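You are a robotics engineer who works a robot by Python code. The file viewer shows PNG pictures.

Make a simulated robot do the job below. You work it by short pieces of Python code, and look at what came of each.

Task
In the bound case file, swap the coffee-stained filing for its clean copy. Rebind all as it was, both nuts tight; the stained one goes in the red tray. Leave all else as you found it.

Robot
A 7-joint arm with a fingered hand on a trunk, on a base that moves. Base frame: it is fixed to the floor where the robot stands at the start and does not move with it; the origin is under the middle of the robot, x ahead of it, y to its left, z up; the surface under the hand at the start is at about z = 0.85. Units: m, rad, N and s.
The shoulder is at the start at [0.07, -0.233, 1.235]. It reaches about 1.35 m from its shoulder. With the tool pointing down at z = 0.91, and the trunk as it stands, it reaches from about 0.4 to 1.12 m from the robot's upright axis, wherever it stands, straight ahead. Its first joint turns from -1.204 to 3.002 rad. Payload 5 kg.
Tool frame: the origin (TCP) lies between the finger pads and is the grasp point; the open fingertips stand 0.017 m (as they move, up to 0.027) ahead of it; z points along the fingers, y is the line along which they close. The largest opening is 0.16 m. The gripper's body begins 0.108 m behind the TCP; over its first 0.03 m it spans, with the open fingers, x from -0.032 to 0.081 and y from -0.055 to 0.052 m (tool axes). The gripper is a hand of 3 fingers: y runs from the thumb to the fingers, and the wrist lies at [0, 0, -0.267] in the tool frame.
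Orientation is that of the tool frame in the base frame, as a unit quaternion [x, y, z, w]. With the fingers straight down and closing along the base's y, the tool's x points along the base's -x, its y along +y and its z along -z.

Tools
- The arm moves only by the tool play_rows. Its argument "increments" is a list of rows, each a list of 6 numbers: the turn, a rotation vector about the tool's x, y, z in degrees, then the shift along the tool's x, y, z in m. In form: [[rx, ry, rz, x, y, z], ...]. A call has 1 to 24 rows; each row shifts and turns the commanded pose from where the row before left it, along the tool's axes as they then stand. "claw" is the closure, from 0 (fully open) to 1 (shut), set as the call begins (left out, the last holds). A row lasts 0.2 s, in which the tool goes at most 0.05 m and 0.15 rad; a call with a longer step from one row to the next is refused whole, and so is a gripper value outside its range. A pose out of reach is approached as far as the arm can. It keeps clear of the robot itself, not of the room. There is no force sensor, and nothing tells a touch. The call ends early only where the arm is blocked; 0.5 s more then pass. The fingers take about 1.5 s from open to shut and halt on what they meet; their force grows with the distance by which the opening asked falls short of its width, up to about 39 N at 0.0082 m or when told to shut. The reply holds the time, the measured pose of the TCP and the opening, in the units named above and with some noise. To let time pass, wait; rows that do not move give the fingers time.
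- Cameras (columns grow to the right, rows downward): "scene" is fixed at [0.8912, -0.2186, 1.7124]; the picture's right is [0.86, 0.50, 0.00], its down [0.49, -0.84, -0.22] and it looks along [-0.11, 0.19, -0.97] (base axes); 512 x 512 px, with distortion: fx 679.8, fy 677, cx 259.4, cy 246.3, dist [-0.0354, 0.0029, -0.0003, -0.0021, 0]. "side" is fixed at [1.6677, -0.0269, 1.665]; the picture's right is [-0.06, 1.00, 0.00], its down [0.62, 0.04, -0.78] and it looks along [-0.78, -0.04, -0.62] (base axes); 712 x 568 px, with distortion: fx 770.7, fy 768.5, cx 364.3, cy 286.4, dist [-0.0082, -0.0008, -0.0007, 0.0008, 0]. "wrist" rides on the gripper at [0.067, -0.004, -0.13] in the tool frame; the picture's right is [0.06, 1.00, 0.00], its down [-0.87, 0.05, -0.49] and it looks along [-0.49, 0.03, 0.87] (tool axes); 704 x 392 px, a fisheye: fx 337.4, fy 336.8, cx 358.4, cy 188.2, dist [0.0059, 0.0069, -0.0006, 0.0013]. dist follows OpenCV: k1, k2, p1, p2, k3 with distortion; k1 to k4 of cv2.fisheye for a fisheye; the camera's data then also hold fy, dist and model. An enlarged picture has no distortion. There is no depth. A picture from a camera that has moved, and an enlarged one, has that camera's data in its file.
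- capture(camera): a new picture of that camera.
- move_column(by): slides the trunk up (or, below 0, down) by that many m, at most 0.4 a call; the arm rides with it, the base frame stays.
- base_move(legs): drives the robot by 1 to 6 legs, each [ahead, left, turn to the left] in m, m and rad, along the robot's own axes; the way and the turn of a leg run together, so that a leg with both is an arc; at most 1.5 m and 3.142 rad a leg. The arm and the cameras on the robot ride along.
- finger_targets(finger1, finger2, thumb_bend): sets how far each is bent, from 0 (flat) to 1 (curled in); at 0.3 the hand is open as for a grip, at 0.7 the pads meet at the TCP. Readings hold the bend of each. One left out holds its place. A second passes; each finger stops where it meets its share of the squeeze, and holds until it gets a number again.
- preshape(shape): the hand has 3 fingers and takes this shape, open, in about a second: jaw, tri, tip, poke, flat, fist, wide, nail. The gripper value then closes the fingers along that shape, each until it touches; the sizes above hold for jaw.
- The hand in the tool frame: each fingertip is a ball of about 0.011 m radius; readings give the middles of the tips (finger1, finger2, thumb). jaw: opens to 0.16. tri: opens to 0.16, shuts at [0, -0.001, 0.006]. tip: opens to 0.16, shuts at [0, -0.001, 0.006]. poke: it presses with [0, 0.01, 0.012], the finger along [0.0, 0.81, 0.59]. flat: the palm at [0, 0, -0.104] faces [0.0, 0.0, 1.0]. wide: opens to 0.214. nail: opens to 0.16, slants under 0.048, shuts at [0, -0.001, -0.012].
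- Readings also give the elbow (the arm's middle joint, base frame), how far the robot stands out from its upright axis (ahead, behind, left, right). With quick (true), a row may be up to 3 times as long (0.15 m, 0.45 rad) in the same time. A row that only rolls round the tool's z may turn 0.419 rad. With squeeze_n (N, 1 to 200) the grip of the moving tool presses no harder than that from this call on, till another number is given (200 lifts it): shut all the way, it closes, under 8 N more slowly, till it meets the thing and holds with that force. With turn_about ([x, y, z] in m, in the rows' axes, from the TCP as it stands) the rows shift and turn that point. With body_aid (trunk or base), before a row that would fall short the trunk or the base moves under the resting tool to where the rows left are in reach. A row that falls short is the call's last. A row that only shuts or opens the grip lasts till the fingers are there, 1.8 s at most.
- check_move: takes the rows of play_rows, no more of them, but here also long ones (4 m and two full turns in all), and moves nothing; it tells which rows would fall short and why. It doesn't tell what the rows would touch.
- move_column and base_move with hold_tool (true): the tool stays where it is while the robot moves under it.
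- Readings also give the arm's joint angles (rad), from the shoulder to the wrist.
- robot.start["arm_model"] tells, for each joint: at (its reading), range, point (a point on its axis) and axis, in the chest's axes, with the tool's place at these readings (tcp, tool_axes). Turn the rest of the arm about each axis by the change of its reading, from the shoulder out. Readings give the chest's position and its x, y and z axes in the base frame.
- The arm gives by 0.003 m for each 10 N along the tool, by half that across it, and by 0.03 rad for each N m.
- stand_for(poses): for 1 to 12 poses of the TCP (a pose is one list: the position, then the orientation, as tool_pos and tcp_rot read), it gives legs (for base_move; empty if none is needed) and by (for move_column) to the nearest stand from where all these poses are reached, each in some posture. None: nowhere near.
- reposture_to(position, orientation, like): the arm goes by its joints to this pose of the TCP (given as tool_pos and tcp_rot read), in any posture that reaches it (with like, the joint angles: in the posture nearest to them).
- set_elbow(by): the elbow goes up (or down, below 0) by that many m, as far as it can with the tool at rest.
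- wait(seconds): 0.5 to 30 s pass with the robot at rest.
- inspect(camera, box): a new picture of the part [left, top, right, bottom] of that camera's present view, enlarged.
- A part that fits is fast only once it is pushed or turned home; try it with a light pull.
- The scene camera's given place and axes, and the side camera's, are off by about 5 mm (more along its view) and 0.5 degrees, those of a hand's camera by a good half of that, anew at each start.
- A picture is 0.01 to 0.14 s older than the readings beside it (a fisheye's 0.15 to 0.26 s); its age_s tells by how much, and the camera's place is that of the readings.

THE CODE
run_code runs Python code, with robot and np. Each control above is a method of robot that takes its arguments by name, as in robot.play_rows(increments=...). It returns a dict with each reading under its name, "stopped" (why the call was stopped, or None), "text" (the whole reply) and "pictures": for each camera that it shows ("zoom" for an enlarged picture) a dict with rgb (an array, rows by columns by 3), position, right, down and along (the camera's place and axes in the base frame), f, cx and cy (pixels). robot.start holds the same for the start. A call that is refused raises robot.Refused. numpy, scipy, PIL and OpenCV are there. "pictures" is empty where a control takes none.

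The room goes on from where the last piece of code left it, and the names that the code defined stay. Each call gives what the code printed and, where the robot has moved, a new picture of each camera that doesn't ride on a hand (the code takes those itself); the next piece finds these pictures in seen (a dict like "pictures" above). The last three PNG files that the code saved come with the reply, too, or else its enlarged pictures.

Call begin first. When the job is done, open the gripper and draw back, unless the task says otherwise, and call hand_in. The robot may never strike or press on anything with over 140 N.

Request:
begin()

```text
The code runs in /workdir/runs/start0.
t: 0.0
tool_pos: [0.6927, 0.0302, 1.1244]
tcp_rot: [-0.001, 1.0, 0.0, -0.001]
finger_gap: 0.16
shape: jaw
bend: [0.3, 0.3, 0.3]
fingertips: [[0.0147, 0.09, 0.0077], [-0.0156, 0.0896, 0.0067], [-0.0001, -0.093, 0.0051]]
joint angles: [2.096, 0.323, -1.738, 1.803, -1.461, 0.48, 1.464]
elbow: [0.5449, -0.3765, 1.5012]
trunk travel left (down, up): [-0.625, 0.315]
robot x, y, heading: [-0.0035, 0.0023, -0.001]
stands out: [0.748, 0.28, 0.28, 0.455]
chest position: [0.0057, -0.0026, 1.2347]
chest axes: [[1.0, 0.0, -0.0046], [0.0, 1.0, 0.0023], [0.0046, -0.0023, 1.0]]
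at 0 s; pictures: scene, side
```

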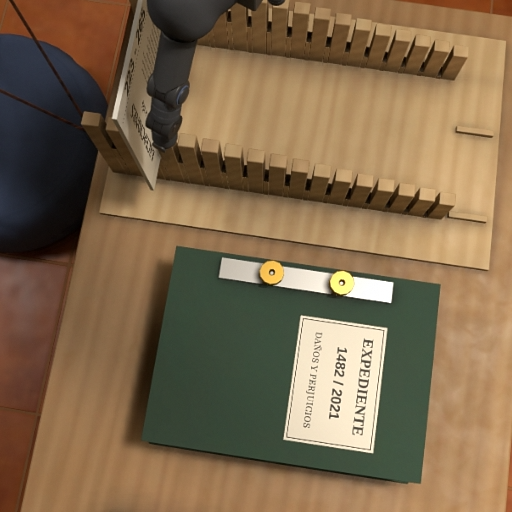

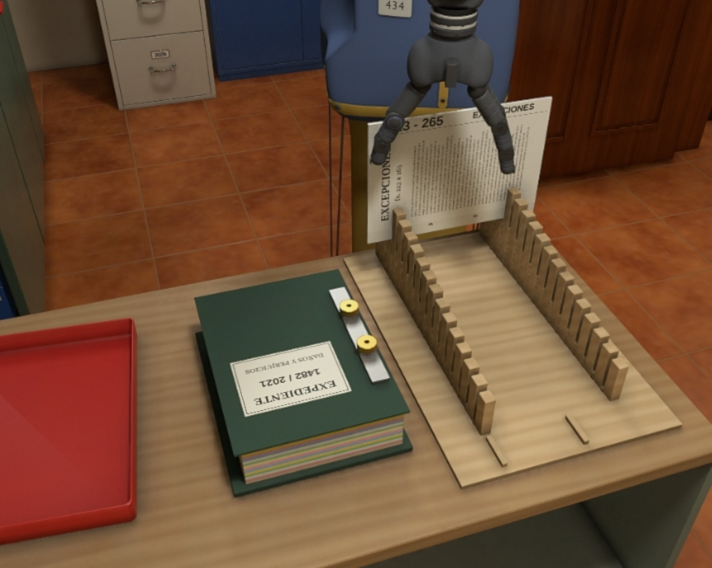

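```python
import numpy as np, json
from PIL import Image
print({k:(v if k not in('pictures',) else list(v.keys())) for k,v in robot.start.items()})
def save(p,name):
    Image.fromarray(np.asarray(p['rgb']).astype(np.uint8)).save(name)
r=robot.capture(camera='wrist'); print(r['text']); save(r['pictures']['wrist'],'w0.png')
print({k:v for k,v in r['pictures']['wrist'].items() if k!='rgb'})
r=robot.inspect(camera='side',box=[180,250,440,510]); save(r['pictures']['zoom'],'z1.png')
print({k:(v if k!='rgb' else v.shape) for k,v in r['pictures']['zoom'].items()})
r=robot.inspect(camera='side',box=[350,80,570,260]); save(r['pictures']['zoom'],'z2.png')
```

```text
{'stopped': None, 'text': 't: 0.0\ntool_pos: [0.6927, 0.0302, 1.1244]\ntcp_rot: [-0.001, 1.0, 0.0, -0.001]\nfinger_gap: 0.16\nshape: jaw\nbend: [0.3, 0.3, 0.3]\nfingertips: [[0.0147, 0.09, 0.0077], [-0.0156, 0.0896, 0.0067], [-0.0001, -0.093, 0.0051]]\njoint angles: [2.096, 0.323, -1.738, 1.803, -1.461, 0.48, 1.464]\nelbow: [0.5449, -0.3765, 1.5012]\ntrunk travel left (down, up): [-0.625, 0.315]\nrobot x, y, heading: [-0.0035, 0.0023, -0.001]\nstands out: [0.748, 0.28, 0.28, 0.455]\nchest position: [0.0057, -0.0026, 1.2347]\nchest axes: [[1.0, 0.0, -0.0046], [0.0, 1.0, 0.0023], [0.0046, -0.0023, 1.0]]', 't': 0.0, 'tool_pos': [0.6927, 0.0302, 1.1244], 'tcp_rot': [-0.001, 1.0, 0.0, -0.001], 'finger_gap': 0.16, 'shape': 'jaw', 'bend': [0.3, 0.3, 0.3], 'fingertips': [[0.0147, 0.09, 0.0077], [-0.0156, 0.0896, 0.0067], [-0.0001, -0.093, 0.0051]], 'joint angles': [2.096, 0.323, -1.738, 1.803, -1.461, 0.48, 1.464], 'elbow': [0.5449, -0.3765, 1.5012], 'trunk travel left (down, up)': [-0.625, 0.315], 'robot x, y, heading': [-0.0035, 0.0023, -0.001], 'stands out': [0.748, 0.28, 0.28, 0.455], 'chest position': [0.0057, -0.0026,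 1.2347], 'chest axes': [[1.0, 0.0, -0.0046], [0.0, 1.0, 0.0023], [0.0046, -0.0023, 1.0]], 'pictures': ['scene', 'wrist', 'side'], 'arm_model': {'at': [2.09527, 0.32201, -1.73887, 1.80275, -1.46119, 0.47979, 1.46503], 'range': [[-1.15192, 2.96706], [-0.40143, 2.56563], [-2.56563, 2.56563], [0.03491, 2.51327], [-1.46608, 1.46608], [-2.00713, 2.00713], [-3.00197, 3.00197]], 'point': [[0.0643, -0.1424, 0.0012], [0.0643, -0.2303, 0.0014], [0.2022, -0.2835, 0.0822], [0.5375, -0.3722, 0.2711], [0.6368, 0.0411, 0.2465], [0.6808, 0.0362, 0.1633], [0.6812, 0.036, 0.1083]], 'axis': [[0.0, -1.0, 0.0023], [0.5048, -0.002, -0.8633], [0.8189, -0.3154, 0.4795], [-0.4519, 0.1608, 0.8774], [0.8783, -0.092, 0.4692], [0.1058, 0.9944, -0.003], [0.0082, -0.0039, -1.0]], 'slides': [False, False, False, False, False, False, False], 'tcp': [0.6829, 0.0352, -0.1034], 'tool_axes': [[-1.0, 0.0002, -0.0082], [0.0002, 1.0, -0.0039], [0.0082, -0.0039, -1.0]]}}
taken
{'position': array([0.6271, 0.0249, 1.2547]), 'right': array([-6.29e-02,  9.98e-01,  4.00e-04]), 'down': array([0.869 , 0.0546, 0.4919]), 'along': array([ 0.4909,  0.0313, -0.8706]), 'f': 337.4, 'cx': 358.4, 'cy': 188.2, 'fy': 336.8, 'dist': array([ 0.0059,  0.0069, -0.0006,  0.0013]), 'model': 'fisheye', 'age_s': 0.251}
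{'position': array([ 1.6677, -0.0269,  1.665 ]), 'right': array([-0.0564,  0.9984,  0.    ]), 'down': array([ 0.6231,  0.0352, -0.7814]), 'along': array([-0.7801, -0.0441, -0.6241]), 'f': 1683.9, 'cx': 475.0, 'cy': 79.6, 'age_s': 0.033, 'rgb': (571, 712, 3)}
at 0 s; pictures: w0.png, z1.png, z2.png
```

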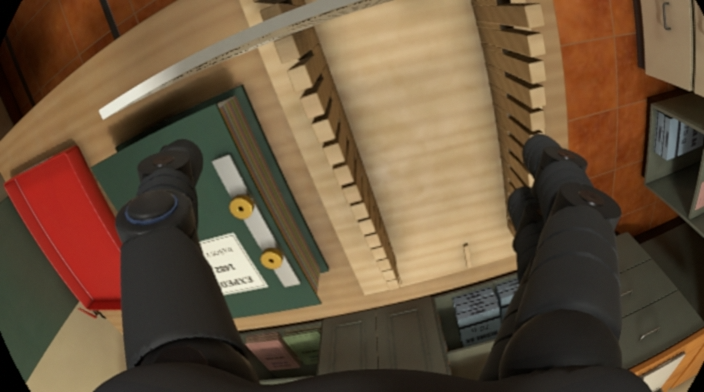

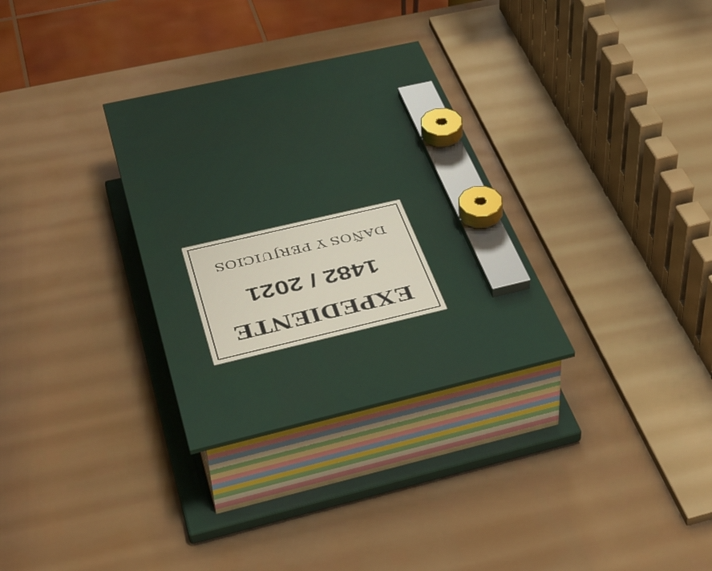

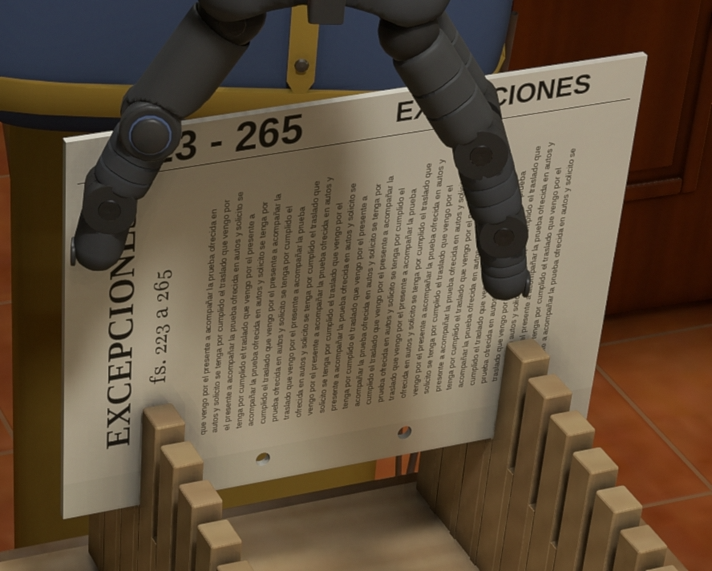

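```python
r=robot.inspect(camera='side',box=[230,400,420,500]); save(r['pictures']['zoom'],'z1.png')
r=robot.inspect(camera='scene',box=[205,215,405,345]); save(r['pictures']['zoom'],'z2.png')
r=robot.inspect(camera='side',box=[440,320,700,500]); save(r['pictures']['zoom'],'z3.png')
for c in ['scene','side']:
    print({k:(v if k!='rgb' else v.shape) for k,v in robot.start['pictures'][c].items()})
```

```text
{'position': array([ 0.8912, -0.2186,  1.7124]), 'right': array([0.8649, 0.5019, 0.    ]), 'down': array([ 0.4892, -0.8431, -0.2232]), 'along': array([-0.112 ,  0.1931, -0.9748]), 'f': 679.8, 'cx': 259.4, 'cy': 246.3, 'fy': 677.0, 'dist': array([-0.0354,  0.0029, -0.0003, -0.0021,  0.    ]), 'model': 'radial', 'age_s': 0.037, 'rgb': (512, 512, 3)}
{'position': array([ 1.6677, -0.0269,  1.665 ]), 'right': array([-0.0564,  0.9984,  0.    ]), 'down': array([ 0.6231,  0.0352, -0.7814]), 'along': array([-0.7801, -0.0441, -0.6241]), 'f': 770.7, 'cx': 364.3, 'cy': 286.4, 'fy': 768.5, 'dist': array([-0.0082, -0.0008, -0.0007,  0.0008,  0.    ]), 'model': 'radial', 'age_s': 0.033, 'rgb': (568, 712, 3)}
at 0 s; pictures: z1.png, z2.png, z3.png
```

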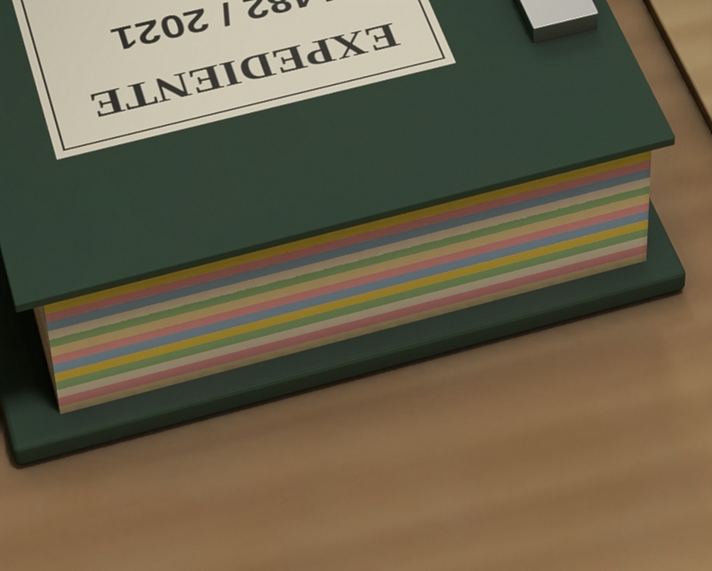

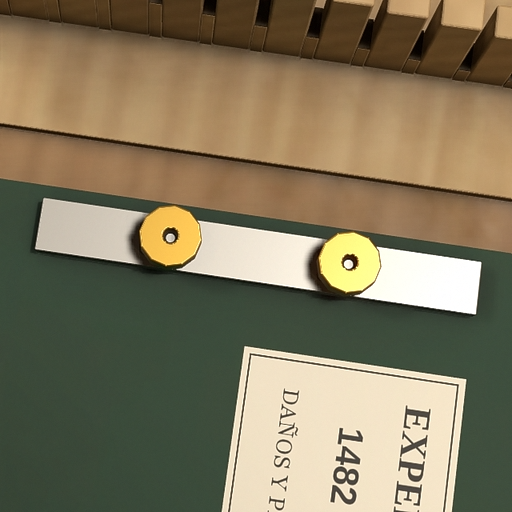

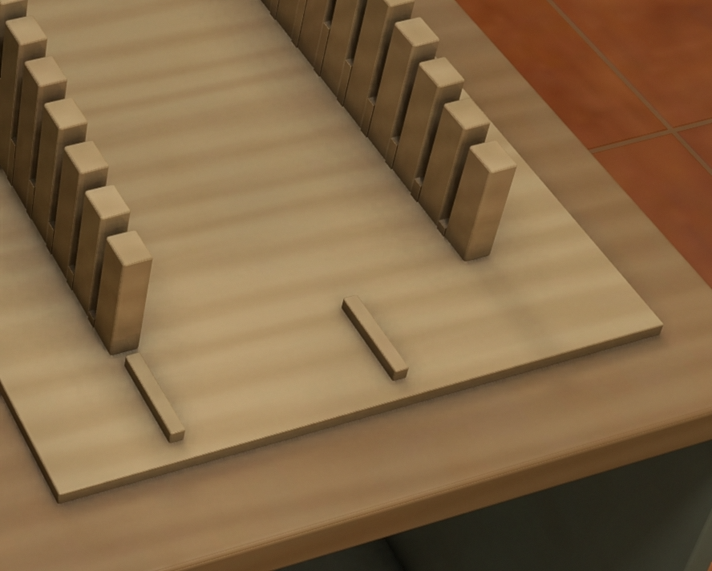

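```python
import cv2
from scipy.spatial.transform import Rotation as Rot
np.set_printoptions(precision=4,suppress=True,linewidth=160)
def camR(p):
    R=np.array([p['right'],p['down'],p['along']],float).T
    u,s,vt=np.linalg.svd(R); return u@vt
def Kmat(p): return np.array([[p['f'],0,p['cx']],[0,p.get('fy',p['f']),p['cy']],[0,0,1.]])
def rayc(p,uv):
    uv=np.array(uv,float).reshape(-1,1,2)
    if p.get('model')=='fisheye':
        n=cv2.fisheye.undistortPoints(uv,Kmat(p),np.array(p['dist'],float))
    elif 'dist' in p and p['dist'] is not None:
        n=cv2.undistortPoints(uv,Kmat(p),np.array(p['dist'],float))
    else:
        n=cv2.undistortPoints(uv,Kmat(p),None)
    n=n.reshape(-1,2); d=np.c_[n,np.ones(len(n))]
    return d/np.linalg.norm(d,axis=1)[:,None]
def ray(p,uv):
    return np.array(p['position'],float),(camR(p)@rayc(p,uv).T).T[0]
def proj(p,X):
    X=np.array(X,float).reshape(-1,3); Xc=(X-p['position'])@camR(p)
    if p.get('model')=='fisheye':
        r=np.hypot(Xc[:,0],Xc[:,1])+1e-12; th=np.arctan2(r,Xc[:,2]); k=p['dist']
        td=th*(1+k[0]*th**2+k[1]*th**4+k[2]*th**6+k[3]*th**8)
        return np.c_[p['f']*td*Xc[:,0]/r+p['cx'],p['fy']*td*Xc[:,1]/r+p['cy']]
    d=np.array(p['dist'],float) if 'dist' in p else None
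    uv,_=cv2.projectPoints(Xc,np.zeros(3),np.zeros(3),Kmat(p),d)
    return uv.reshape(-1,2)
def tri(*obs):
    A=np.zeros((3,3));b=np.zeros(3);L=[]
    for p,uv in obs:
        o,d=ray(p,uv);M=np.eye(3)-np.outer(d,d);A+=M;b+=M@o;L.append((o,M))
    X=np.linalg.solve(A,b)
    return X,[float(np.linalg.norm(M@(X-o))) for o,M in L]
def onz(p,uv,z):
    o,d=ray(p,uv);return o+d*(z-o[2])/d[2]
S0=robot.start['pictures']['scene'];D0=robot.start['pictures']['side'];W0=robot.start['pictures']['wrist']
pts={'cov_a':((177,246.5),(338,270)),'cov_b':((440,284),(409,411)),'cov_c':((421,482),(233,456)),'cov_d':((142,441),(195,297)),
'nut1':((272,272),(349,305)),'nut2':((342,283),(367,342)),
'bar_a':((222,258),(343,288)),'bar_b':((394,282),(388,377)),
'rack_a':((100,212),(344,258)),'rack_b':((489,268),(462,485)),'rack_c':((506,40),(682,425)),
'copy_tl':((154,188),(368,123))}
for k,(a,b) in pts.items():
    X,e=tri((S0,a),(D0,b));print(k,X,np.round(e,4), proj(W0,X))
```

```text
cov_a [ 0.7204 -0.1176  0.9394] [0.0038 0.0038] [[212.7688 108.0036]]
cov_b [ 1.0065 -0.0039  0.9395] [0.0043 0.0043] [[321.4968 309.0575]]
cov_c [ 1.0891 -0.2105  0.9378] [0.0051 0.0051] [[201.4617 326.1879]]
cov_d [ 0.8026 -0.3234  0.9418] [0.0032 0.0032] [[ 86.4572 172.7676]]
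nut1 [ 0.8331 -0.0924  0.9639] [0.0035 0.0035] [[238.6731 215.3777]]
nut2 [ 0.907  -0.0633  0.962 ] [0.0031 0.0031] [[270.4962 266.566 ]]
bar_a [ 0.7742 -0.1049  0.9474] [0.0044 0.0044] [[226.1651 159.2818]]
bar_b [ 0.9584 -0.0316  0.95  ] [0.0048 0.0048] [[299.6245 290.4836]]
rack_a [ 0.5954 -0.1191  0.8702] [0.0038 0.0038] [[231.4764 -12.3124]]
rack_b [1.062  0.0659 0.8683] [0.0046 0.0046] [[366.3036 300.0708]]
rack_c [0.943  0.3694 0.8661] [0.0053 0.0053] [[549.6604 248.4464]]
copy_tl [ 0.7277 -0.0948  1.1868] [0.0204 0.0204] [[ 68.6412 297.4661]]
at 0 s; pictures: none, as the robot has not moved
```

```python
import datetime
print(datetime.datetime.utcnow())
ST={'r':robot.start}
def upd(r):
    if 'tool_pos' in r: ST['r']=r
    if r.get('stopped'): print('STOPPED:',r['stopped'])
    return r
def pose(r=None):
    r=r or ST['r']; return np.array(r['tool_pos'],float),Rot.from_quat(r['tcp_rot']).as_matrix()
def mkrows(p0,R0,p1,R1,step=0.04,astep=0.13):
    rv=Rot.from_matrix(R0.T@R1).as_rotvec()
    n=int(max(1,np.ceil(np.linalg.norm(p1-p0)/step-1e-9),np.ceil(np.linalg.norm(rv)/astep-1e-9)))
    rows=[];R=R0.copy();dR=Rot.from_rotvec(rv/n).as_matrix()
    for i in range(n):
        rows.append(list(np.degrees(rv/n))+list(R.T@((p1-p0)/n)));R=R@dR
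    return [[float(x) for x in r] for r in rows]
rs=[robot.wait(seconds=0.5) for i in range(6)]
for r in rs: print(r['t'],r['tool_pos'],r['tcp_rot'],r['robot x, y, heading'])
upd(rs[-1]);p,R=pose()
r=upd(robot.play_rows(increments=mkrows(p,R,p+[0.02,0,0.14],R)))
print(r['text']); print(r['pictures'].keys())
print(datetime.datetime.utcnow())
```

```text
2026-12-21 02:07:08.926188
0.5 [0.6931, 0.0301, 1.1241] [-0.001, 1.0, 0.001, -0.001] [-0.0035, 0.0023, -0.001]
1.0 [0.693, 0.0302, 1.124] [-0.001, 1.0, 0.001, -0.001] [-0.0035, 0.0023, -0.001]
1.5 [0.693, 0.0301, 1.1241] [-0.001, 1.0, 0.001, -0.001] [-0.0035, 0.0023, -0.001]
2.0 [0.693, 0.0301, 1.1241] [-0.001, 1.0, 0.001, -0.001] [-0.0035, 0.0023, -0.001]
2.5 [0.693, 0.0301, 1.1241] [-0.001, 1.0, 0.001, -0.001] [-0.0035, 0.0023, -0.001]
3.1 [0.693, 0.0301, 1.124] [-0.001, 1.0, 0.001, -0.001] [-0.0035, 0.0023, -0.001]
t: 5.0
tool_pos: [0.7117, 0.0316, 1.267]
tcp_rot: [-0.001, 1.0, 0.001, -0.001]
finger_gap: 0.1601
shape: jaw
bend: [0.3, 0.3, 0.3]
fingertips: [[0.0148, 0.0897, 0.0068], [-0.0149, 0.0903, 0.0054], [-0.0001, -0.093, 0.0051]]
joint angles: [2.484, 0.209, -2.077, 1.66, -1.225, 0.857, 1.37]
elbow: [0.425, -0.3148, 1.664]
joints allow a turn about the tool's z of: [1.571, -4.712]
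trunk travel left (down, up): [-0.625, 0.315]
robot x, y, heading: [-0.0035, 0.0023, -0.001]
stands out: [0.771, 0.28, 0.28, 0.408]
chest position: [0.0052, -0.0035, 1.2341]
chest axes: [[1.0, 0.0, -0.0041], [0.0, 1.0, 0.002], [0.0041, -0.002, 1.0]]
dict_keys([])
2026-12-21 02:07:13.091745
at 5 s; pictures: scene, side
```

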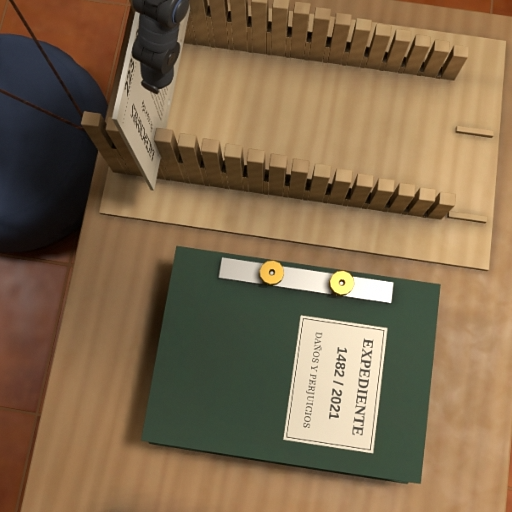

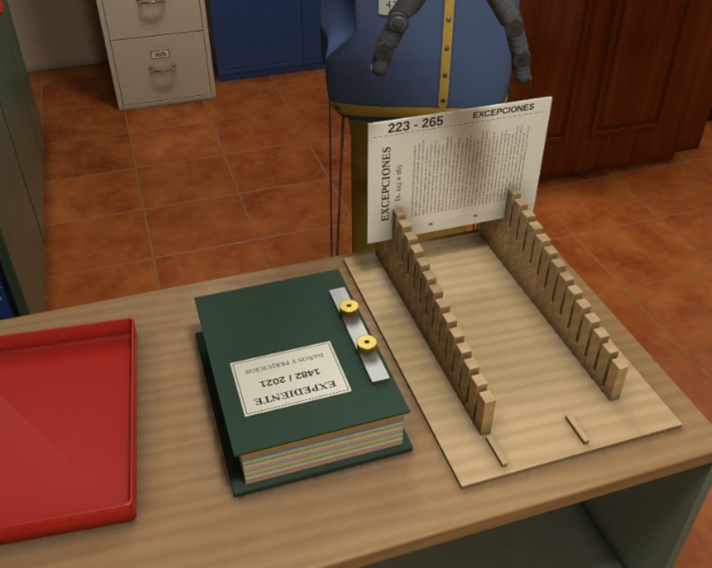

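```python
ANG=np.radians(21.65)
U=np.array([np.cos(ANG),np.sin(ANG),0]);V=np.array([-np.sin(ANG),np.cos(ANG),0]);Z=np.array([0,0,1.])
def Rxz(x,z):
    z=np.array(z,float);z/=np.linalg.norm(z);x=np.array(x,float);x=x-z*(x@z);x/=np.linalg.norm(x)
    return np.array([x,np.cross(z,x),z]).T
def Ryz(y,z):
    z=np.array(z,float);z/=np.linalg.norm(z);y=np.array(y,float);y=y-z*(y@z);y/=np.linalg.norm(y)
    return np.array([np.cross(y,z),y,z]).T
def play(rows,**kw):
    r=None
    for i in range(0,len(rows),24):
        r=upd(robot.play_rows(increments=rows[i:i+24],**kw))
        if r.get('stopped'): break
    return r
def err(p1,R1):
    p,R=pose();return p1-p,Rot.from_matrix(R1@R.T).as_rotvec()
def goto(p1,R1=None,step=0.04,astep=0.13,fix=1,tol=0.0006,verbose=True,**kw):
    p,R=pose();p1=np.array(p1,float)
    if R1 is None:R1=R
    r=play(mkrows(p,R,p1,R1,step,astep),**kw)
    kw.pop('claw',None)
    for i in range(fix):
        e,a=err(p1,R1)
        if r.get('stopped') or np.linalg.norm(e)>0.015 or (np.linalg.norm(e)<tol and np.linalg.norm(a)<0.004):break
        p,R=pose();r=play(mkrows(p,R,p1,R1,step,astep),**kw)
    e,a=err(p1,R1)
    if verbose:print('t',r['t'],'err mm',np.round(e*1e3,1),'deg',np.round(np.degrees(a),2),'q',r['joint angles'],'gap',r['finger_gap'])
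    return r
def chk(p1,R1):
    p,R=pose();rv=Rot.from_matrix(R.T@R1).as_rotvec()
    r=robot.check_move(increments=[[float(x) for x in list(np.degrees(rv))+list(R.T@(np.array(p1)-p))]]);return r['text']
PIC={}
def wcap(name,box=None,sv=True):
    r=robot.capture(camera='wrist') if box is None else robot.inspect(camera='wrist',box=[int(b) for b in box])
    p=r['pictures']['wrist' if box is None else 'zoom'];p['tool']=pose();PIC[name]=p
    if sv:save(p,name+'.png')
    return p
def zoom(cam,box,name,sv=True):
    r=robot.inspect(camera=cam,box=[int(b) for b in box]);p=r['pictures']['zoom'];p['tool']=pose();p['cam']=cam;PIC[name]=p
    if sv:save(p,name+'.png')
    return p
for uv in [(133,320),(134,520),(0,337),(0,540)]: print(onz(D0,uv,0.885))
for uv in [(0,320),(712,462),(340,257),(540,222)]: print('desk',onz(D0,uv,0.86))
Rv=Rxz(-V,-Z)
print(chk([0.97,-0.33,1.2],Rv))
```

```text
[ 0.7959 -0.4329  0.885 ]
[ 1.1491 -0.3277  0.885 ]
[ 0.8458 -0.6215  0.885 ]
[ 1.1848 -0.4743  0.885 ]
desk [ 0.7802 -0.6577  0.86  ]
desk [1.0033 0.3891 0.86  ]
desk [ 0.5809 -0.1311  0.86  ]
desk [0.4498 0.2332 0.86  ]
every row is in reach
fingertips at the last pose, as now bent (base frame): [[0.891, -0.378, 1.194], [0.88, -0.35, 1.194], [1.055, -0.297, 1.195]]
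at 5 s; pictures: scene, side
```

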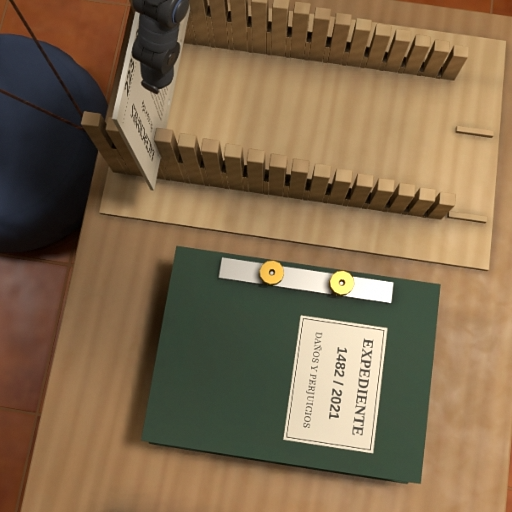

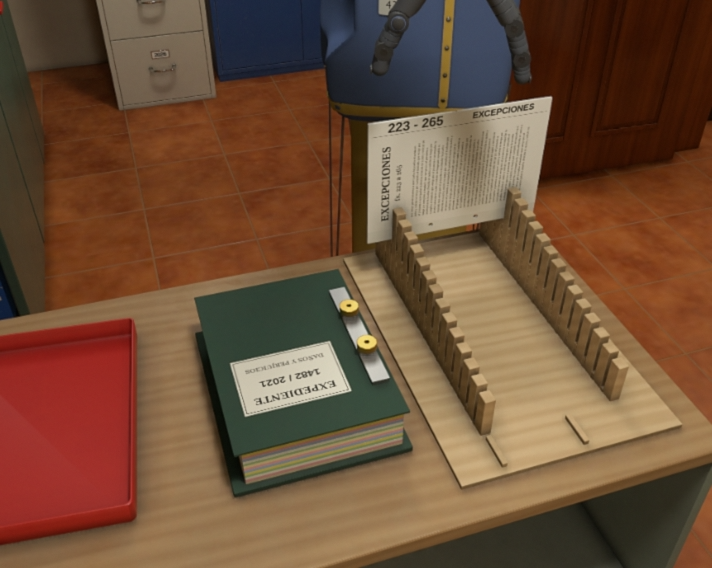

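```python
p,R=pose()
goto([0.85,-0.15,1.27],R)
goto([0.95,-0.28,1.15],Rv)
robot.wait(seconds=0.5)
wcap('a1')
goto([0.99,-0.36,1.0],Rxz(-V,-Z+0.35*V))
upd(robot.wait(seconds=0.5))
wcap('a2')
```

```text
t 7.6 err mm [ 0.  -0.2 -0.5] deg [ 0.   -0.11  0.23] q [2.466, 0.241, -2.4, 1.386, -1.241, 0.935, 0.929] gap 0.1601
t 11.8 err mm [0.2 2.2 0.2] deg [0.13 0.19 0.05] q [2.26, 0.311, -2.491, 1.187, -1.21, 0.834, -1.225] gap 0.1601
t 14.4 err mm [0.2 0.6 0.2] deg [-0.05  0.13 -0.08] q [1.96, 0.393, -2.48, 0.843, -1.19, 1.087, -1.506] gap 0.1601
at 15 s; pictures: scene, side, a1.png, a2.png
```

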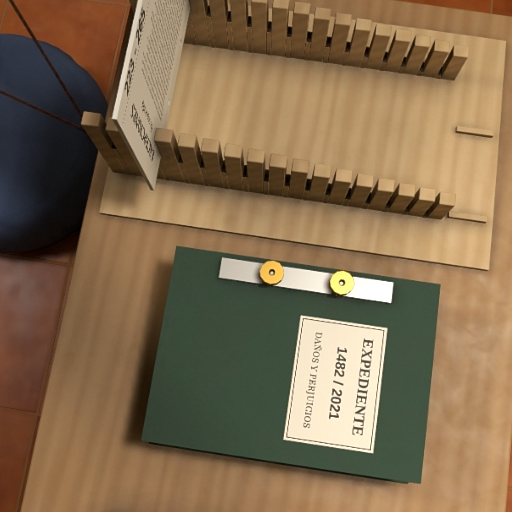

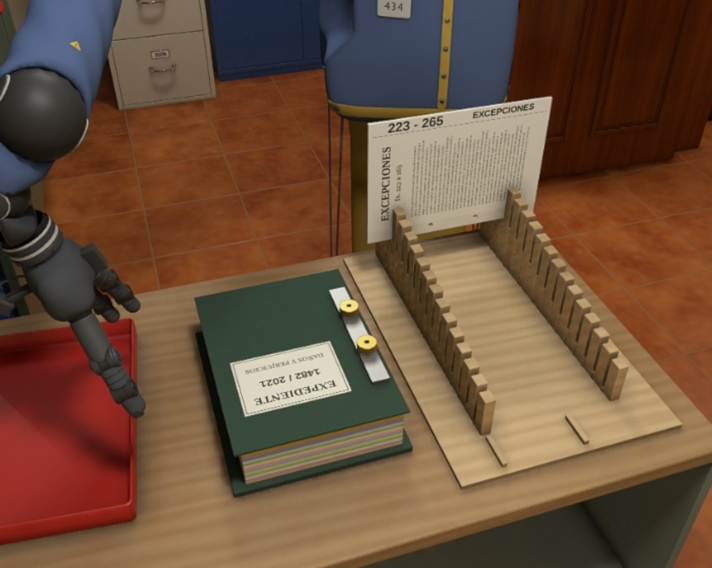

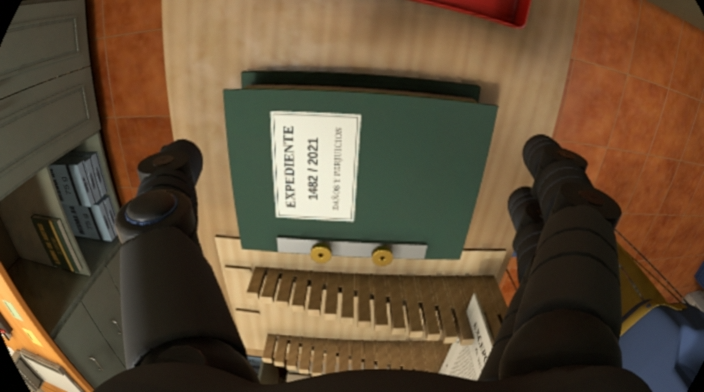

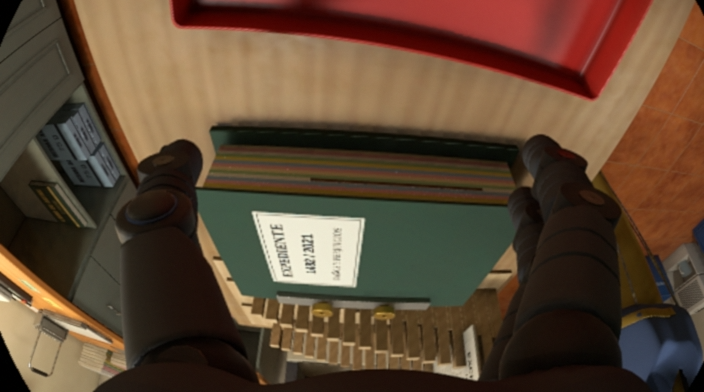

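```python
def bright(name,g=2.0,rot=False):
    a=np.asarray(PIC[name]['rgb']).astype(float)/255
    a=np.clip(a,0,1)**(1/g)
    if rot:a=a[::-1,::-1]
    Image.fromarray((a*255).astype(np.uint8)).save(name+'.png')
wcap('a2z',[180,110,380,220]);bright('a2z',1.6,True)
wcap('a2y',[350,110,550,220]);bright('a2y',1.6,True)
print(PIC['a2z']['rgb'].shape,{k:v for k,v in PIC['a2z'].items() if k not in('rgb',)})
```

```text
(704, 704, 3) {'position': array([ 1.0315, -0.4584,  1.1013]), 'right': array([-0.9053, -0.4243, -0.022 ]), 'down': array([-0.2955,  0.5916,  0.7501]), 'along': array([-0.3052,  0.6856, -0.661 ]), 'f': 1066.9, 'cx': 634.3, 'cy': 435.2, 'age_s': 0.24, 'tool': (array([ 0.9898, -0.3615,  0.9994]), array([[ 0.3501, -0.929 , -0.1202],
       [-0.8765, -0.3702,  0.3077],
       [-0.3304, -0.0024, -0.9438]]))}
at 15 s; pictures: a2z.png, a2y.png
```

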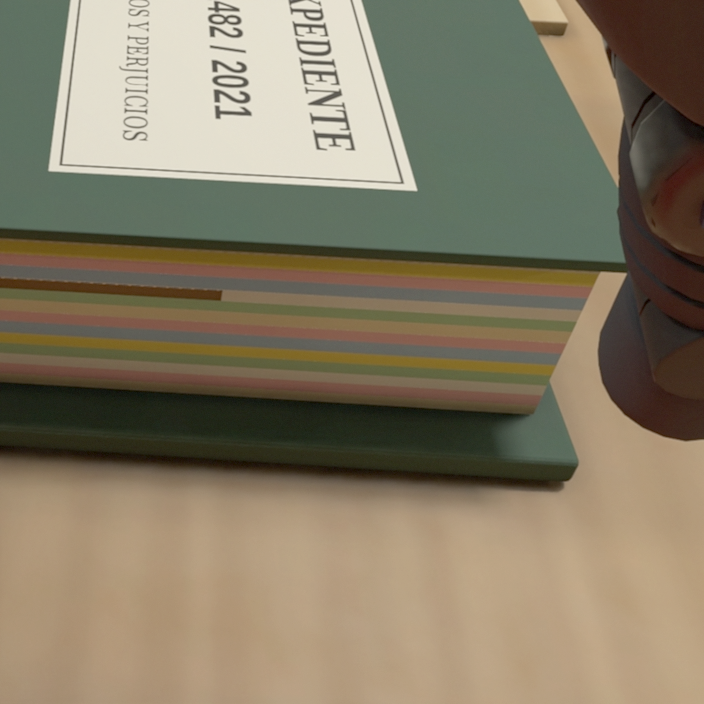

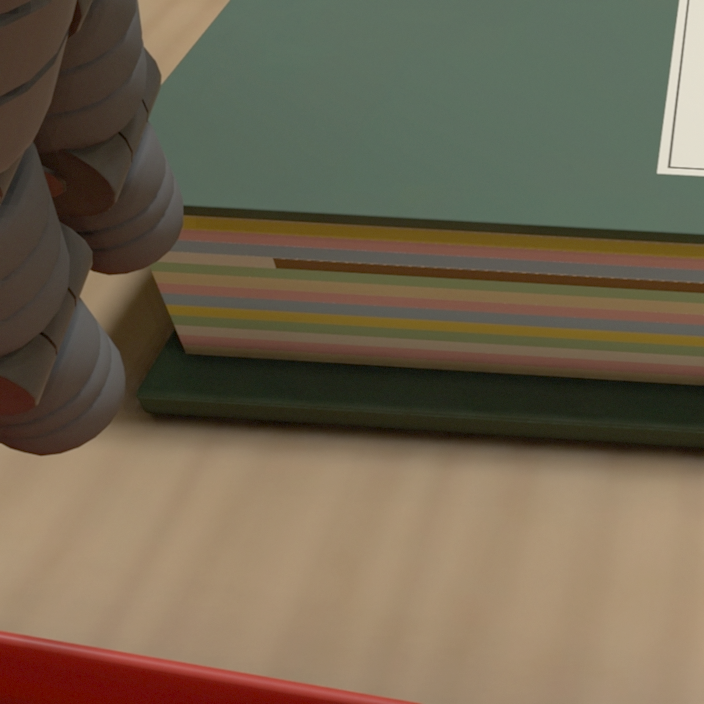

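```python
LC=onz(S0,(337,384),0.94);print(LC)
def camnom():
    return np.array([0.067,-0.004,-0.13]),np.array([-0.49,0.03,0.87])/np.linalg.norm([-0.49,0.03,0.87])
def viewpose(target,R,dist):
    c,a=camnom();return target-R@(a*dist+c)
def zoomat(X,half,name,sv=False):
    r=robot.capture(camera='wrist');w=r['pictures']['wrist'];uv=proj(w,X)[0]
    uv=np.clip(uv,[half,half],[704-half,392-half])
    return wcap(name,[uv[0]-half,uv[1]-half,uv[0]+half,uv[1]+half],sv)
def Rd(yaw,tx=0,ty=0):
    # yaw: direction of tool x measured from U (deg); tx,ty tilt about tool axes
    a=np.radians(yaw);x=np.cos(a)*U+np.sin(a)*V
    return Rxz(x,-Z)@Rot.from_euler('xy',[tx,ty],degrees=True).as_matrix()
views=[(270,0,0,0.28),(270,0,25,0.25),(225,15,10,0.27),(180,0,0,0.28),(180,0,28,0.24),(135,-12,15,0.28),(180,18,20,0.33),(315,0,10,0.28)]
for v in views:
    R=Rd(*v[:3]);p=viewpose(LC,R,v[3]);print(v,p,chk(p,R)[:200].replace('\n',' | '))
```

```text
[ 0.9569 -0.1591  0.94  ]
(270, 0, 0, 0.28) [ 0.987  -0.2228  1.0539] every row is in reach | fingertips at the last pose, as now bent (base frame): [[0.908, -0.269, 1.048], [0.897, -0.242, 1.048], [1.072, -0.189, 1.049]]
(270, 0, 25, 0.25) [ 0.9651 -0.1702  1.043 ] every row is in reach | fingertips at the last pose, as now bent (base frame): [[0.887, -0.218, 1.044], [0.877, -0.192, 1.031], [1.051, -0.138, 1.039]]
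(225, 15, 10, 0.27) [ 0.9171 -0.1927  1.0524] every row is in reach | fingertips at the last pose, as now bent (base frame): [[0.83, -0.176, 1.026], [0.842, -0.149, 1.021], [1.0, -0.225, 1.071]]
(180, 0, 0, 0.28) [ 0.8932 -0.1891  1.0539] every row is in reach | fingertips at the last pose, as now bent (base frame): [[0.846, -0.11, 1.048], [0.874, -0.099, 1.048], [0.926, -0.274, 1.049]]
(180, 0, 28, 0.24) [ 0.951  -0.1649  1.0336] would fall short: row 1 (row 1: joint 3, 5 at its end (1 is at the shoulder); short by 0.079 m and 0.681 rad; the last pose is in reach with the trunk moved by 0.3 m; with body_aid the robot looks for
(135, -12, 15, 0.28) [ 0.9097 -0.1692  1.0649] every row is in reach | fingertips at the last pose, as now bent (base frame): [[0.935, -0.082, 1.081], [0.961, -0.094, 1.073], [0.868, -0.248, 1.042]]
(180, 18, 20, 0.33) [ 0.9064 -0.1329  1.1148] would fall short: row 1 (row 1: joint 3, 5 at its end (1 is at the shoulder); short by 0.03 m and 0.192 rad; the last pose is in reach with the trunk moved by 0.15 m; with body_aid the robot looks for
(315, 0, 10, 0.28) [ 1.0041 -0.1746  1.0643] every row is in reach | fingertips at the last pose, as now bent (base frame): [[0.982, -0.263, 1.061], [0.955, -0.251, 1.056], [1.041, -0.091, 1.059]]
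at 15 s; pictures: scene, side
```

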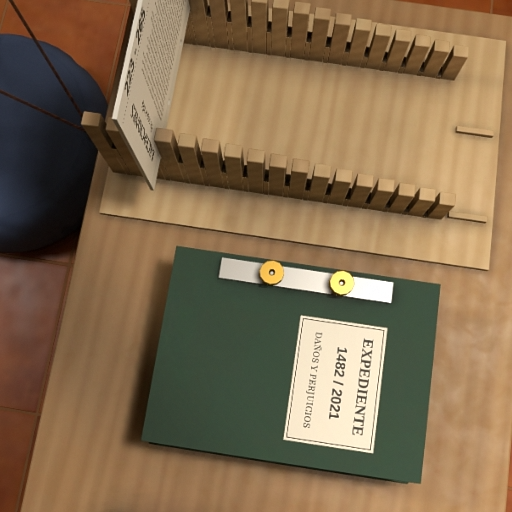

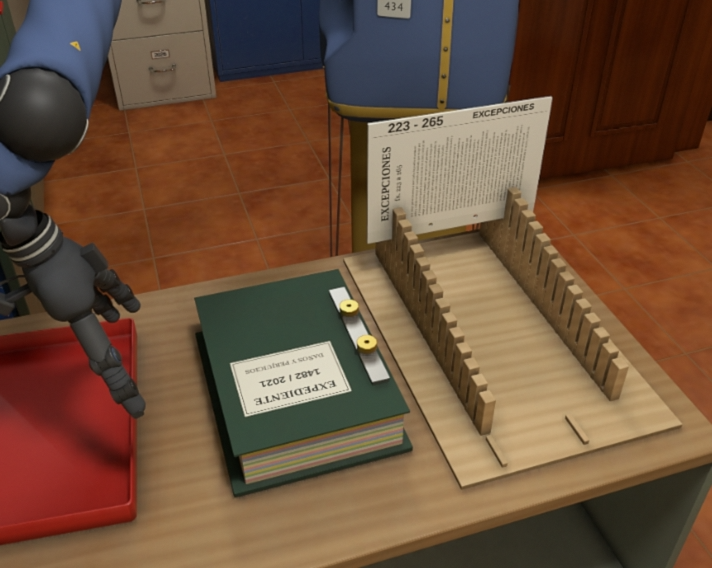

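```python
goto([0.97,-0.28,1.08],Rv)
r=upd(robot.move_column(by=0.2,hold_tool=True));print(r['text'])
CAL=[]
for i,v in enumerate([(315,0,10,0.28),(270,0,0,0.28),(270,0,25,0.25),(225,15,10,0.27),(180,0,0,0.28),(180,0,25,0.25),(135,-12,15,0.28),(180,18,20,0.33)]):
    R=Rd(*v[:3]);p=viewpose(LC,R,v[3]);t=chk(p,R)
    if not t.startswith('every'):print(v,t);continue
    goto(p,R);upd(robot.wait(seconds=0.6))
    wcap(f'c{i}f',sv=False)
    zoomat(LC,int(0.095/v[3]*337),f'c{i}',sv=True);CAL.append(f'c{i}')
```

```text
t 16.5 err mm [-0.2 -1.1 -0.1] deg [ 0.03 -0.16 -0.21] q [2.126, 0.342, -2.363, 1.127, -1.274, 0.712, -1.271] gap 0.1601
t: 20.1
tool_pos: [0.9704, -0.2784, 1.081]
tcp_rot: [0.828, -0.561, 0.002, 0.0]
finger_gap: 0.1601
shape: jaw
bend: [0.3, 0.3, 0.3]
fingertips: [[0.0148, 0.0897, 0.0068], [-0.0149, 0.0903, 0.0054], [-0.0001, -0.093, 0.0051]]
joint angles: [1.915, 0.4, -2.325, 1.204, -1.091, 0.497, -1.141]
elbow: [0.5768, -0.4282, 1.5895]
trunk travel left (down, up): [-0.825, 0.115]
robot x, y, heading: [-0.0035, 0.0023, -0.001]
stands out: [1.074, 0.28, 0.28, 0.534]
chest position: [0.009, -0.0045, 1.4344]
chest axes: [[1.0, 0.0, -0.0057], [0.0, 1.0, 0.0035], [0.0057, -0.0035, 1.0]]
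t 23.0 err mm [-0.9 -2.4  1.3] deg [-0.24 -0.23  0.02] q [1.845, 0.304, -2.194, 1.204, -1.105, 0.262, -1.806] gap 0.1601
t 27.4 err mm [ 0.8 -2.9  0.8] deg [-0.16 -0.03  0.14] q [1.756, 0.365, -2.047, 1.072, -1.283, 0.342, -1.229] gap 0.1601
t 29.8 err mm [ 1.6 -2.  -1.5] deg [-0.12 -0.04  0.1 ] q [1.806, 0.168, -2.211, 1.223, -1.347, 0.066, -0.927] gap 0.1601
t 32.7 err mm [-1.5 -0.4  1.2] deg [-0.17 -0.21 -0.33] q [1.834, 0.358, -2.117, 1.456, -1.297, 0.017, -0.12] gap 0.1601
t 35.8 err mm [ 0.1 -0.4  1.4] deg [ 0.18 -0.32 -0.03] q [1.805, 0.464, -2.046, 1.422, -1.241, 0.255, 0.574] gap 0.1601
(180, 0, 25, 0.25) would fall short: row 1 (row 1: joint 3, 5 at its end (1 is at the shoulder); short by 0.011 m and 0.07 rad; no clear posture reaches the last pose from here; it does with the base 0.1 m ahead and 0.0 to the left; it does with the tool turned by [-0.227, -0.087, 0.105] rad about the base axes; with body_aid the robot looks for a place from which the rows are in reach)
fingertips at the last pose, as now bent (base frame): [[0.898, -0.09, 1.044], [0.924, -0.08, 1.031], [0.979, -0.254, 1.039]]
t 38.8 err mm [-1.8 -0.1 -0.6] deg [0.27 0.17 0.24] q [1.728, 0.492, -1.95, 1.236, -1.225, 0.539, 1.223] gap 0.1601
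t 42.3 err mm [0.9 0.9 1.7] deg [-0.11 -0.32  0.  ] q [1.941, -0.08, -2.56, 1.072, -1.389, 0.74, 0.419] gap 0.1601
at 43 s; pictures: scene, side, c4.png, c6.png, c7.png
```

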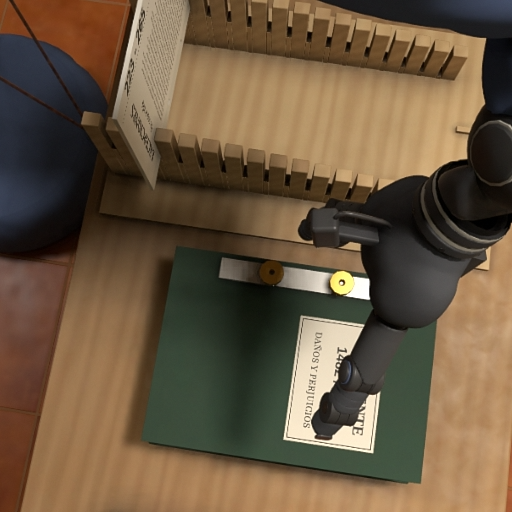

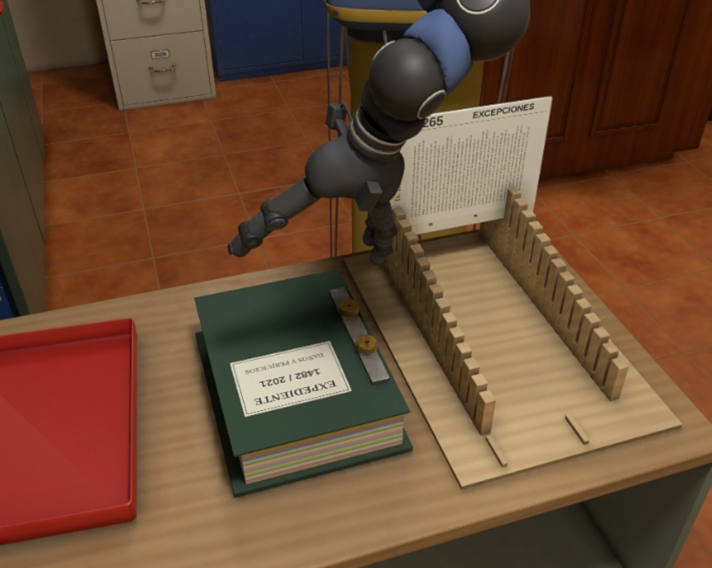

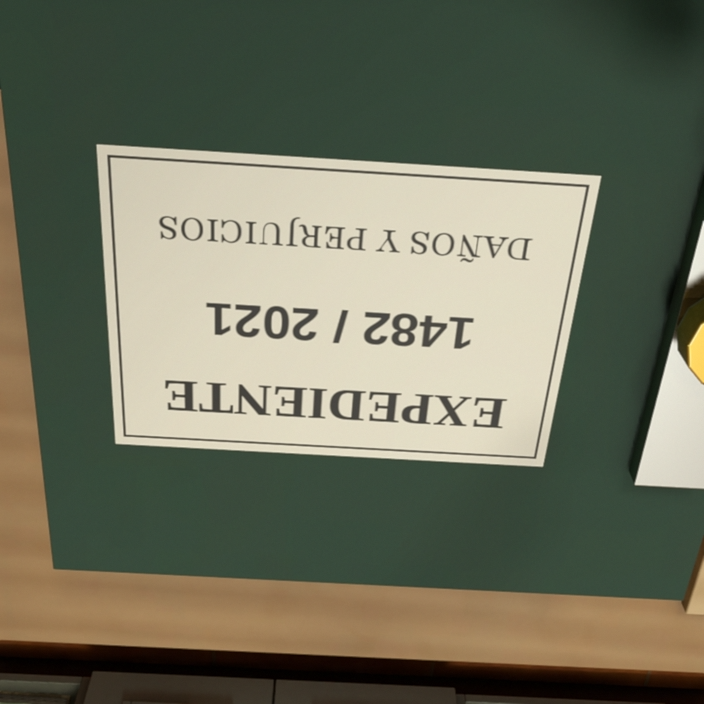

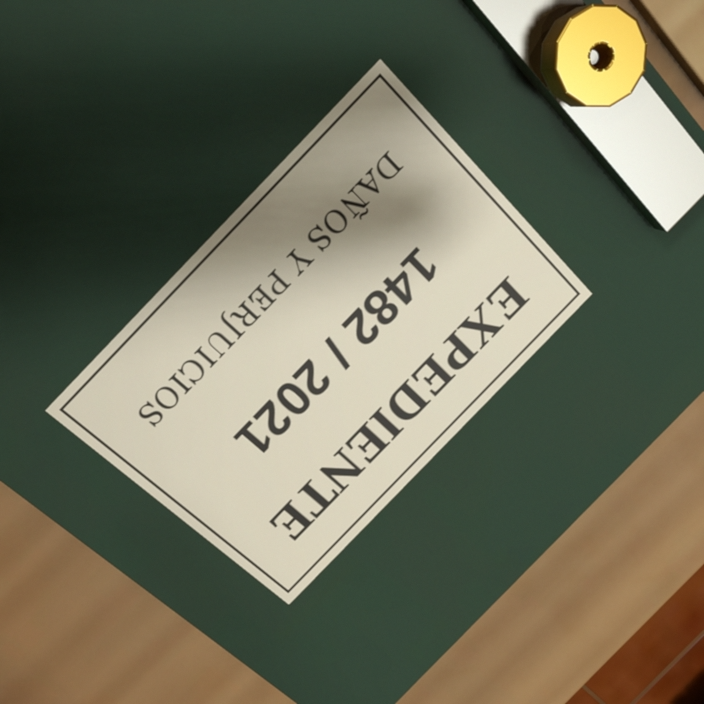

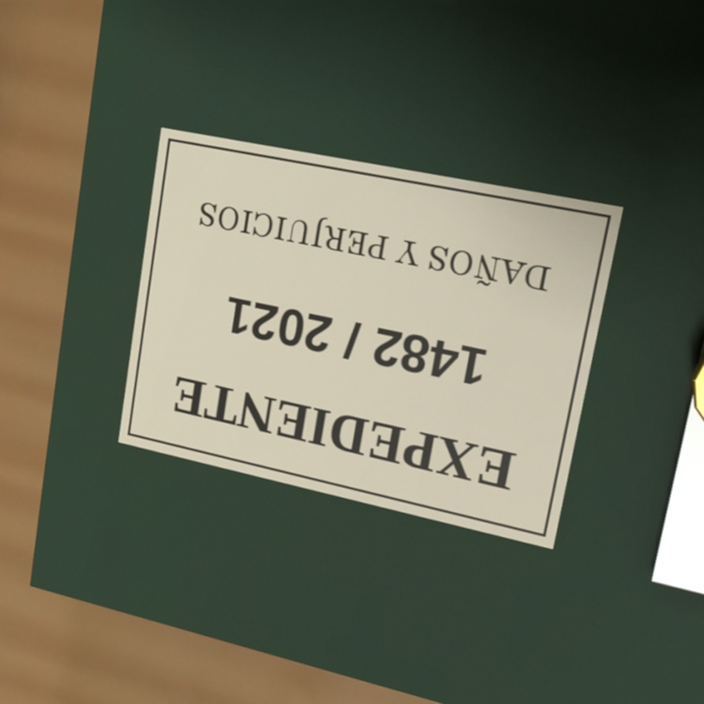

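```python
from scipy.optimize import least_squares
from scipy.ndimage import map_coordinates,gaussian_filter
def gray(p): return np.asarray(p['rgb']).astype(float).mean(2)
def edgefit(g,a,b,w=6,n=40,sign=0,trim=0.08):
    a=np.array(a,float);b=np.array(b,float);d=(b-a)/np.linalg.norm(b-a);nn=np.array([-d[1],d[0]])
    s=np.arange(-w,w+.01,0.25);P=[]
    for t in np.linspace(trim,1-trim,n):
        c=a+t*(b-a);q=c+s[:,None]*nn
        if q.min()<1 or q[:,0].max()>g.shape[1]-2 or q[:,1].max()>g.shape[0]-2:continue
        v=map_coordinates(g,[q[:,1],q[:,0]],order=1);dv=np.gradient(gaussian_filter(v,2))
        m=np.abs(dv) if sign==0 else sign*dv
        i=np.argmax(m[2:-2])+2;den=m[i-1]-2*m[i]+m[i+1];off=0.5*(m[i-1]-m[i+1])/den if den!=0 else 0
        P.append(c+(s[i]+off*.25)*nn)
    P=np.array(P);keep=np.ones(len(P),bool)
    for it in range(4):
        c=P[keep].mean(0);_,_,vt=np.linalg.svd(P[keep]-c);r=(P-c)@vt[1];keep=np.abs(r)<max(0.3,2.5*1.48*np.median(np.abs(r)))
    return np.r_[vt[1],-vt[1]@c]
def isect(l,m): x=np.cross(l,m);return x[:2]/x[2]
def labelcorners(p):
    g=gray(p);m=(np.asarray(p['rgb'])[:,:,0]>95)&(np.asarray(p['rgb'])[:,:,2]>80)
    m=cv2.morphologyEx(m.astype(np.uint8),cv2.MORPH_CLOSE,np.ones((7,7),np.uint8))
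    c0=proj(p,LC)[0];cs,_=cv2.findContours(m,cv2.RETR_EXTERNAL,cv2.CHAIN_APPROX_NONE)
    cs=[c for c in cs if cv2.pointPolygonTest(c,(float(c0[0]),float(c0[1])),False)>0];h=cv2.convexHull(cs[0])
    q=cv2.approxPolyDP(h,15,True).reshape(-1,2).astype(float)
    if len(q)!=4:return None
    W=np.array([onz(p,x,0.94)-LC for x in q]);o=np.argsort(np.arctan2(W@V,W@U));q=q[o]
    L=[edgefit(g,q[i],q[(i+1)%4],w=3.5) for i in range(4)]
    return np.array([isect(L[i-1],L[i]) for i in range(4)])
OBS={n:labelcorners(PIC[n]) for n in CAL}
for n in CAL: print(n,None if OBS[n] is None else np.round(OBS[n],1).tolist())
CAL=[n for n in CAL if OBS[n] is not None]
def corr(p,x):
    q=dict(p);Rt=p['tool'][1];dR=Rt@Rot.from_rotvec(x[:3]).as_matrix()@Rt.T
    for k in('right','down','along'):q[k]=dR@p[k]
    q['position']=p['position']+Rt@x[3:6];return q
def res(x):
    X=x[6:].reshape(4,3);r=[(proj(corr(PIC[n],x),X)-OBS[n]).ravel() for n in CAL]
    return np.r_[np.concatenate(r),x[:3]/0.005*0.5,x[3:6]/0.003*0.5]
x0=np.r_[np.zeros(6),np.array([onz(PIC[CAL[0]],c,0.94) for c in OBS[CAL[0]]]).ravel()]
s=least_squares(res,x0,x_scale=0.001);print(np.degrees(s.x[:3]),s.x[3:6]*1e3);print(s.x[6:].reshape(4,3));print(np.round(s.fun[:-6].reshape(len(CAL),8),1))
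HE=s.x[:6].copy();LAB=s.x[6:].reshape(4,3)
print(np.sqrt(np.diag(np.linalg.inv(s.jac.T@s.jac)))[:9]*1e3)
```

```text
Traceback (most recent call last):
  File "code10", line 30, in <module>
    OBS={n:labelcorners(PIC[n]) for n in CAL}
           ~~~~~~~~~~~~^^^^^^^^
  File "code10", line 24, in labelcorners
    cs=[c for c in cs if cv2.pointPolygonTest(c,(float(c0[0]),float(c0[1])),False)>0];h=cv2.convexHull(cs[0])
                                                                                                       ~~^^^
IndexError: list index out of range
at 43 s; pictures: none, as the robot has not moved
```

```python
def labelcorners(p):
    g=gray(p);a=np.asarray(p['rgb']).astype(float)
    m=(a[:,:,0]>0.92*a[:,:,1])&(a[:,:,0]<1.2*a[:,:,1])&(a[:,:,0]>45)
    m=cv2.morphologyEx(m.astype(np.uint8),cv2.MORPH_CLOSE,np.ones((7,7),np.uint8))
    m=cv2.morphologyEx(m,cv2.MORPH_OPEN,np.ones((3,3),np.uint8))
    c0=proj(p,LC)[0];cs,_=cv2.findContours(m,cv2.RETR_EXTERNAL,cv2.CHAIN_APPROX_NONE)
    cs=[c for c in cs if cv2.pointPolygonTest(c,(float(c0[0]),float(c0[1])),False)>0]
    if not cs:return None
    h=cv2.convexHull(cs[0])
    q=cv2.approxPolyDP(h,15,True).reshape(-1,2).astype(float)
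    if len(q)!=4:return None
    W=np.array([onz(p,x,0.94)-LC for x in q]);o=np.argsort(np.arctan2(W@V,W@U));q=q[o]
    for it in range(2):
        L=[edgefit(g,q[i],q[(i+1)%4],w=4) for i in range(4)]
        q=np.array([isect(L[i-1],L[i]) for i in range(4)])
    return q
OBS={n:labelcorners(PIC[n]) for n in CAL}
for n in CAL: print(n,None if OBS[n] is None else np.round(OBS[n],1).tolist())
CAL=[n for n in CAL if OBS[n] is not None]
def corr(p,x):
    q=dict(p);Rt=p['tool'][1];dR=Rt@Rot.from_rotvec(x[:3]).as_matrix()@Rt.T
    for k in('right','down','along'):q[k]=dR@p[k]
    q['position']=p['position']+Rt@x[3:6];return q
def res(x):
    X=x[6:].reshape(4,3);r=[(proj(corr(PIC[n],x),X)-OBS[n]).ravel() for n in CAL]
    return np.r_[np.concatenate(r),x[:3]/0.005*0.5,x[3:6]/0.003*0.5]
x0=np.r_[np.zeros(6),np.array([onz(PIC[CAL[0]],c,0.94) for c in OBS[CAL[0]]]).ravel()]
s=least_squares(res,x0,x_scale=0.001);print(np.degrees(s.x[:3]),s.x[3:6]*1e3);print(s.x[6:].reshape(4,3));print(np.round(s.fun[:-6].reshape(len(CAL),8),1))
HE=s.x[:6].copy();LAB=s.x[6:].reshape(4,3)
print(np.sqrt(np.diag(np.linalg.inv(s.jac.T@s.jac)))[:9]*1e3)
```

```text
c0 [[666.3, 321.2], [457.6, 62.9], [104.8, 378.1], [322.7, 587.5]]
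c1 [[586.5, 110.4], [212.4, 87.6], [217.0, 509.3], [512.7, 523.5]]
c2 [[551.9, 131.0], [231.2, 111.3], [212.3, 555.0], [521.4, 568.8]]
c3 [[359.2, 20.4], [118.1, 231.3], [384.2, 571.4], [649.2, 418.1]]
c4 [[95.8, 143.6], [114.9, 443.5], [542.6, 466.5], [601.0, 175.3]]
c6 [[44.4, 410.2], [288.5, 604.5], [592.0, 293.4], [379.7, 58.2]]
c7 [[160.7, 126.9], [117.7, 441.8], [552.5, 548.9], [623.0, 206.7]]
[-0.3528  0.5782 -0.1903] [ 1.3273 -4.0324 -6.5859]
[[ 0.9325 -0.2498  0.9317]
 [ 1.0258 -0.2126  0.9308]
 [ 0.974  -0.0821  0.9314]
 [ 0.8807 -0.1192  0.9316]]
[[-1.6  1.1 -1.1  2.2  0.6  0.1 -0.3 -0. ]
 [ 0.1 -1.7 -0.4 -2.6 -1.7 -0.3 -1.  -0.4]
 [-0.7 -3.4 -0.2 -2.7 -0.5 -3.  -0.4 -3.8]
 [ 1.   1.7  0.3  2.4  0.6  3.6  1.3  2.4]
 [ 3.4  1.9  3.   1.7  2.7  1.7  3.1  1.8]
 [-2.7  0.8 -2.6  0.3 -3.9  1.  -2.8  1.9]
 [-0.1 -2.   0.5 -1.   1.6 -1.7  1.1 -2. ]]
[3.3533 2.3953 5.9883 1.2915 0.6766 2.2619 0.632  0.8205 0.4676]
at 43 s; pictures: none, as the robot has not moved
```

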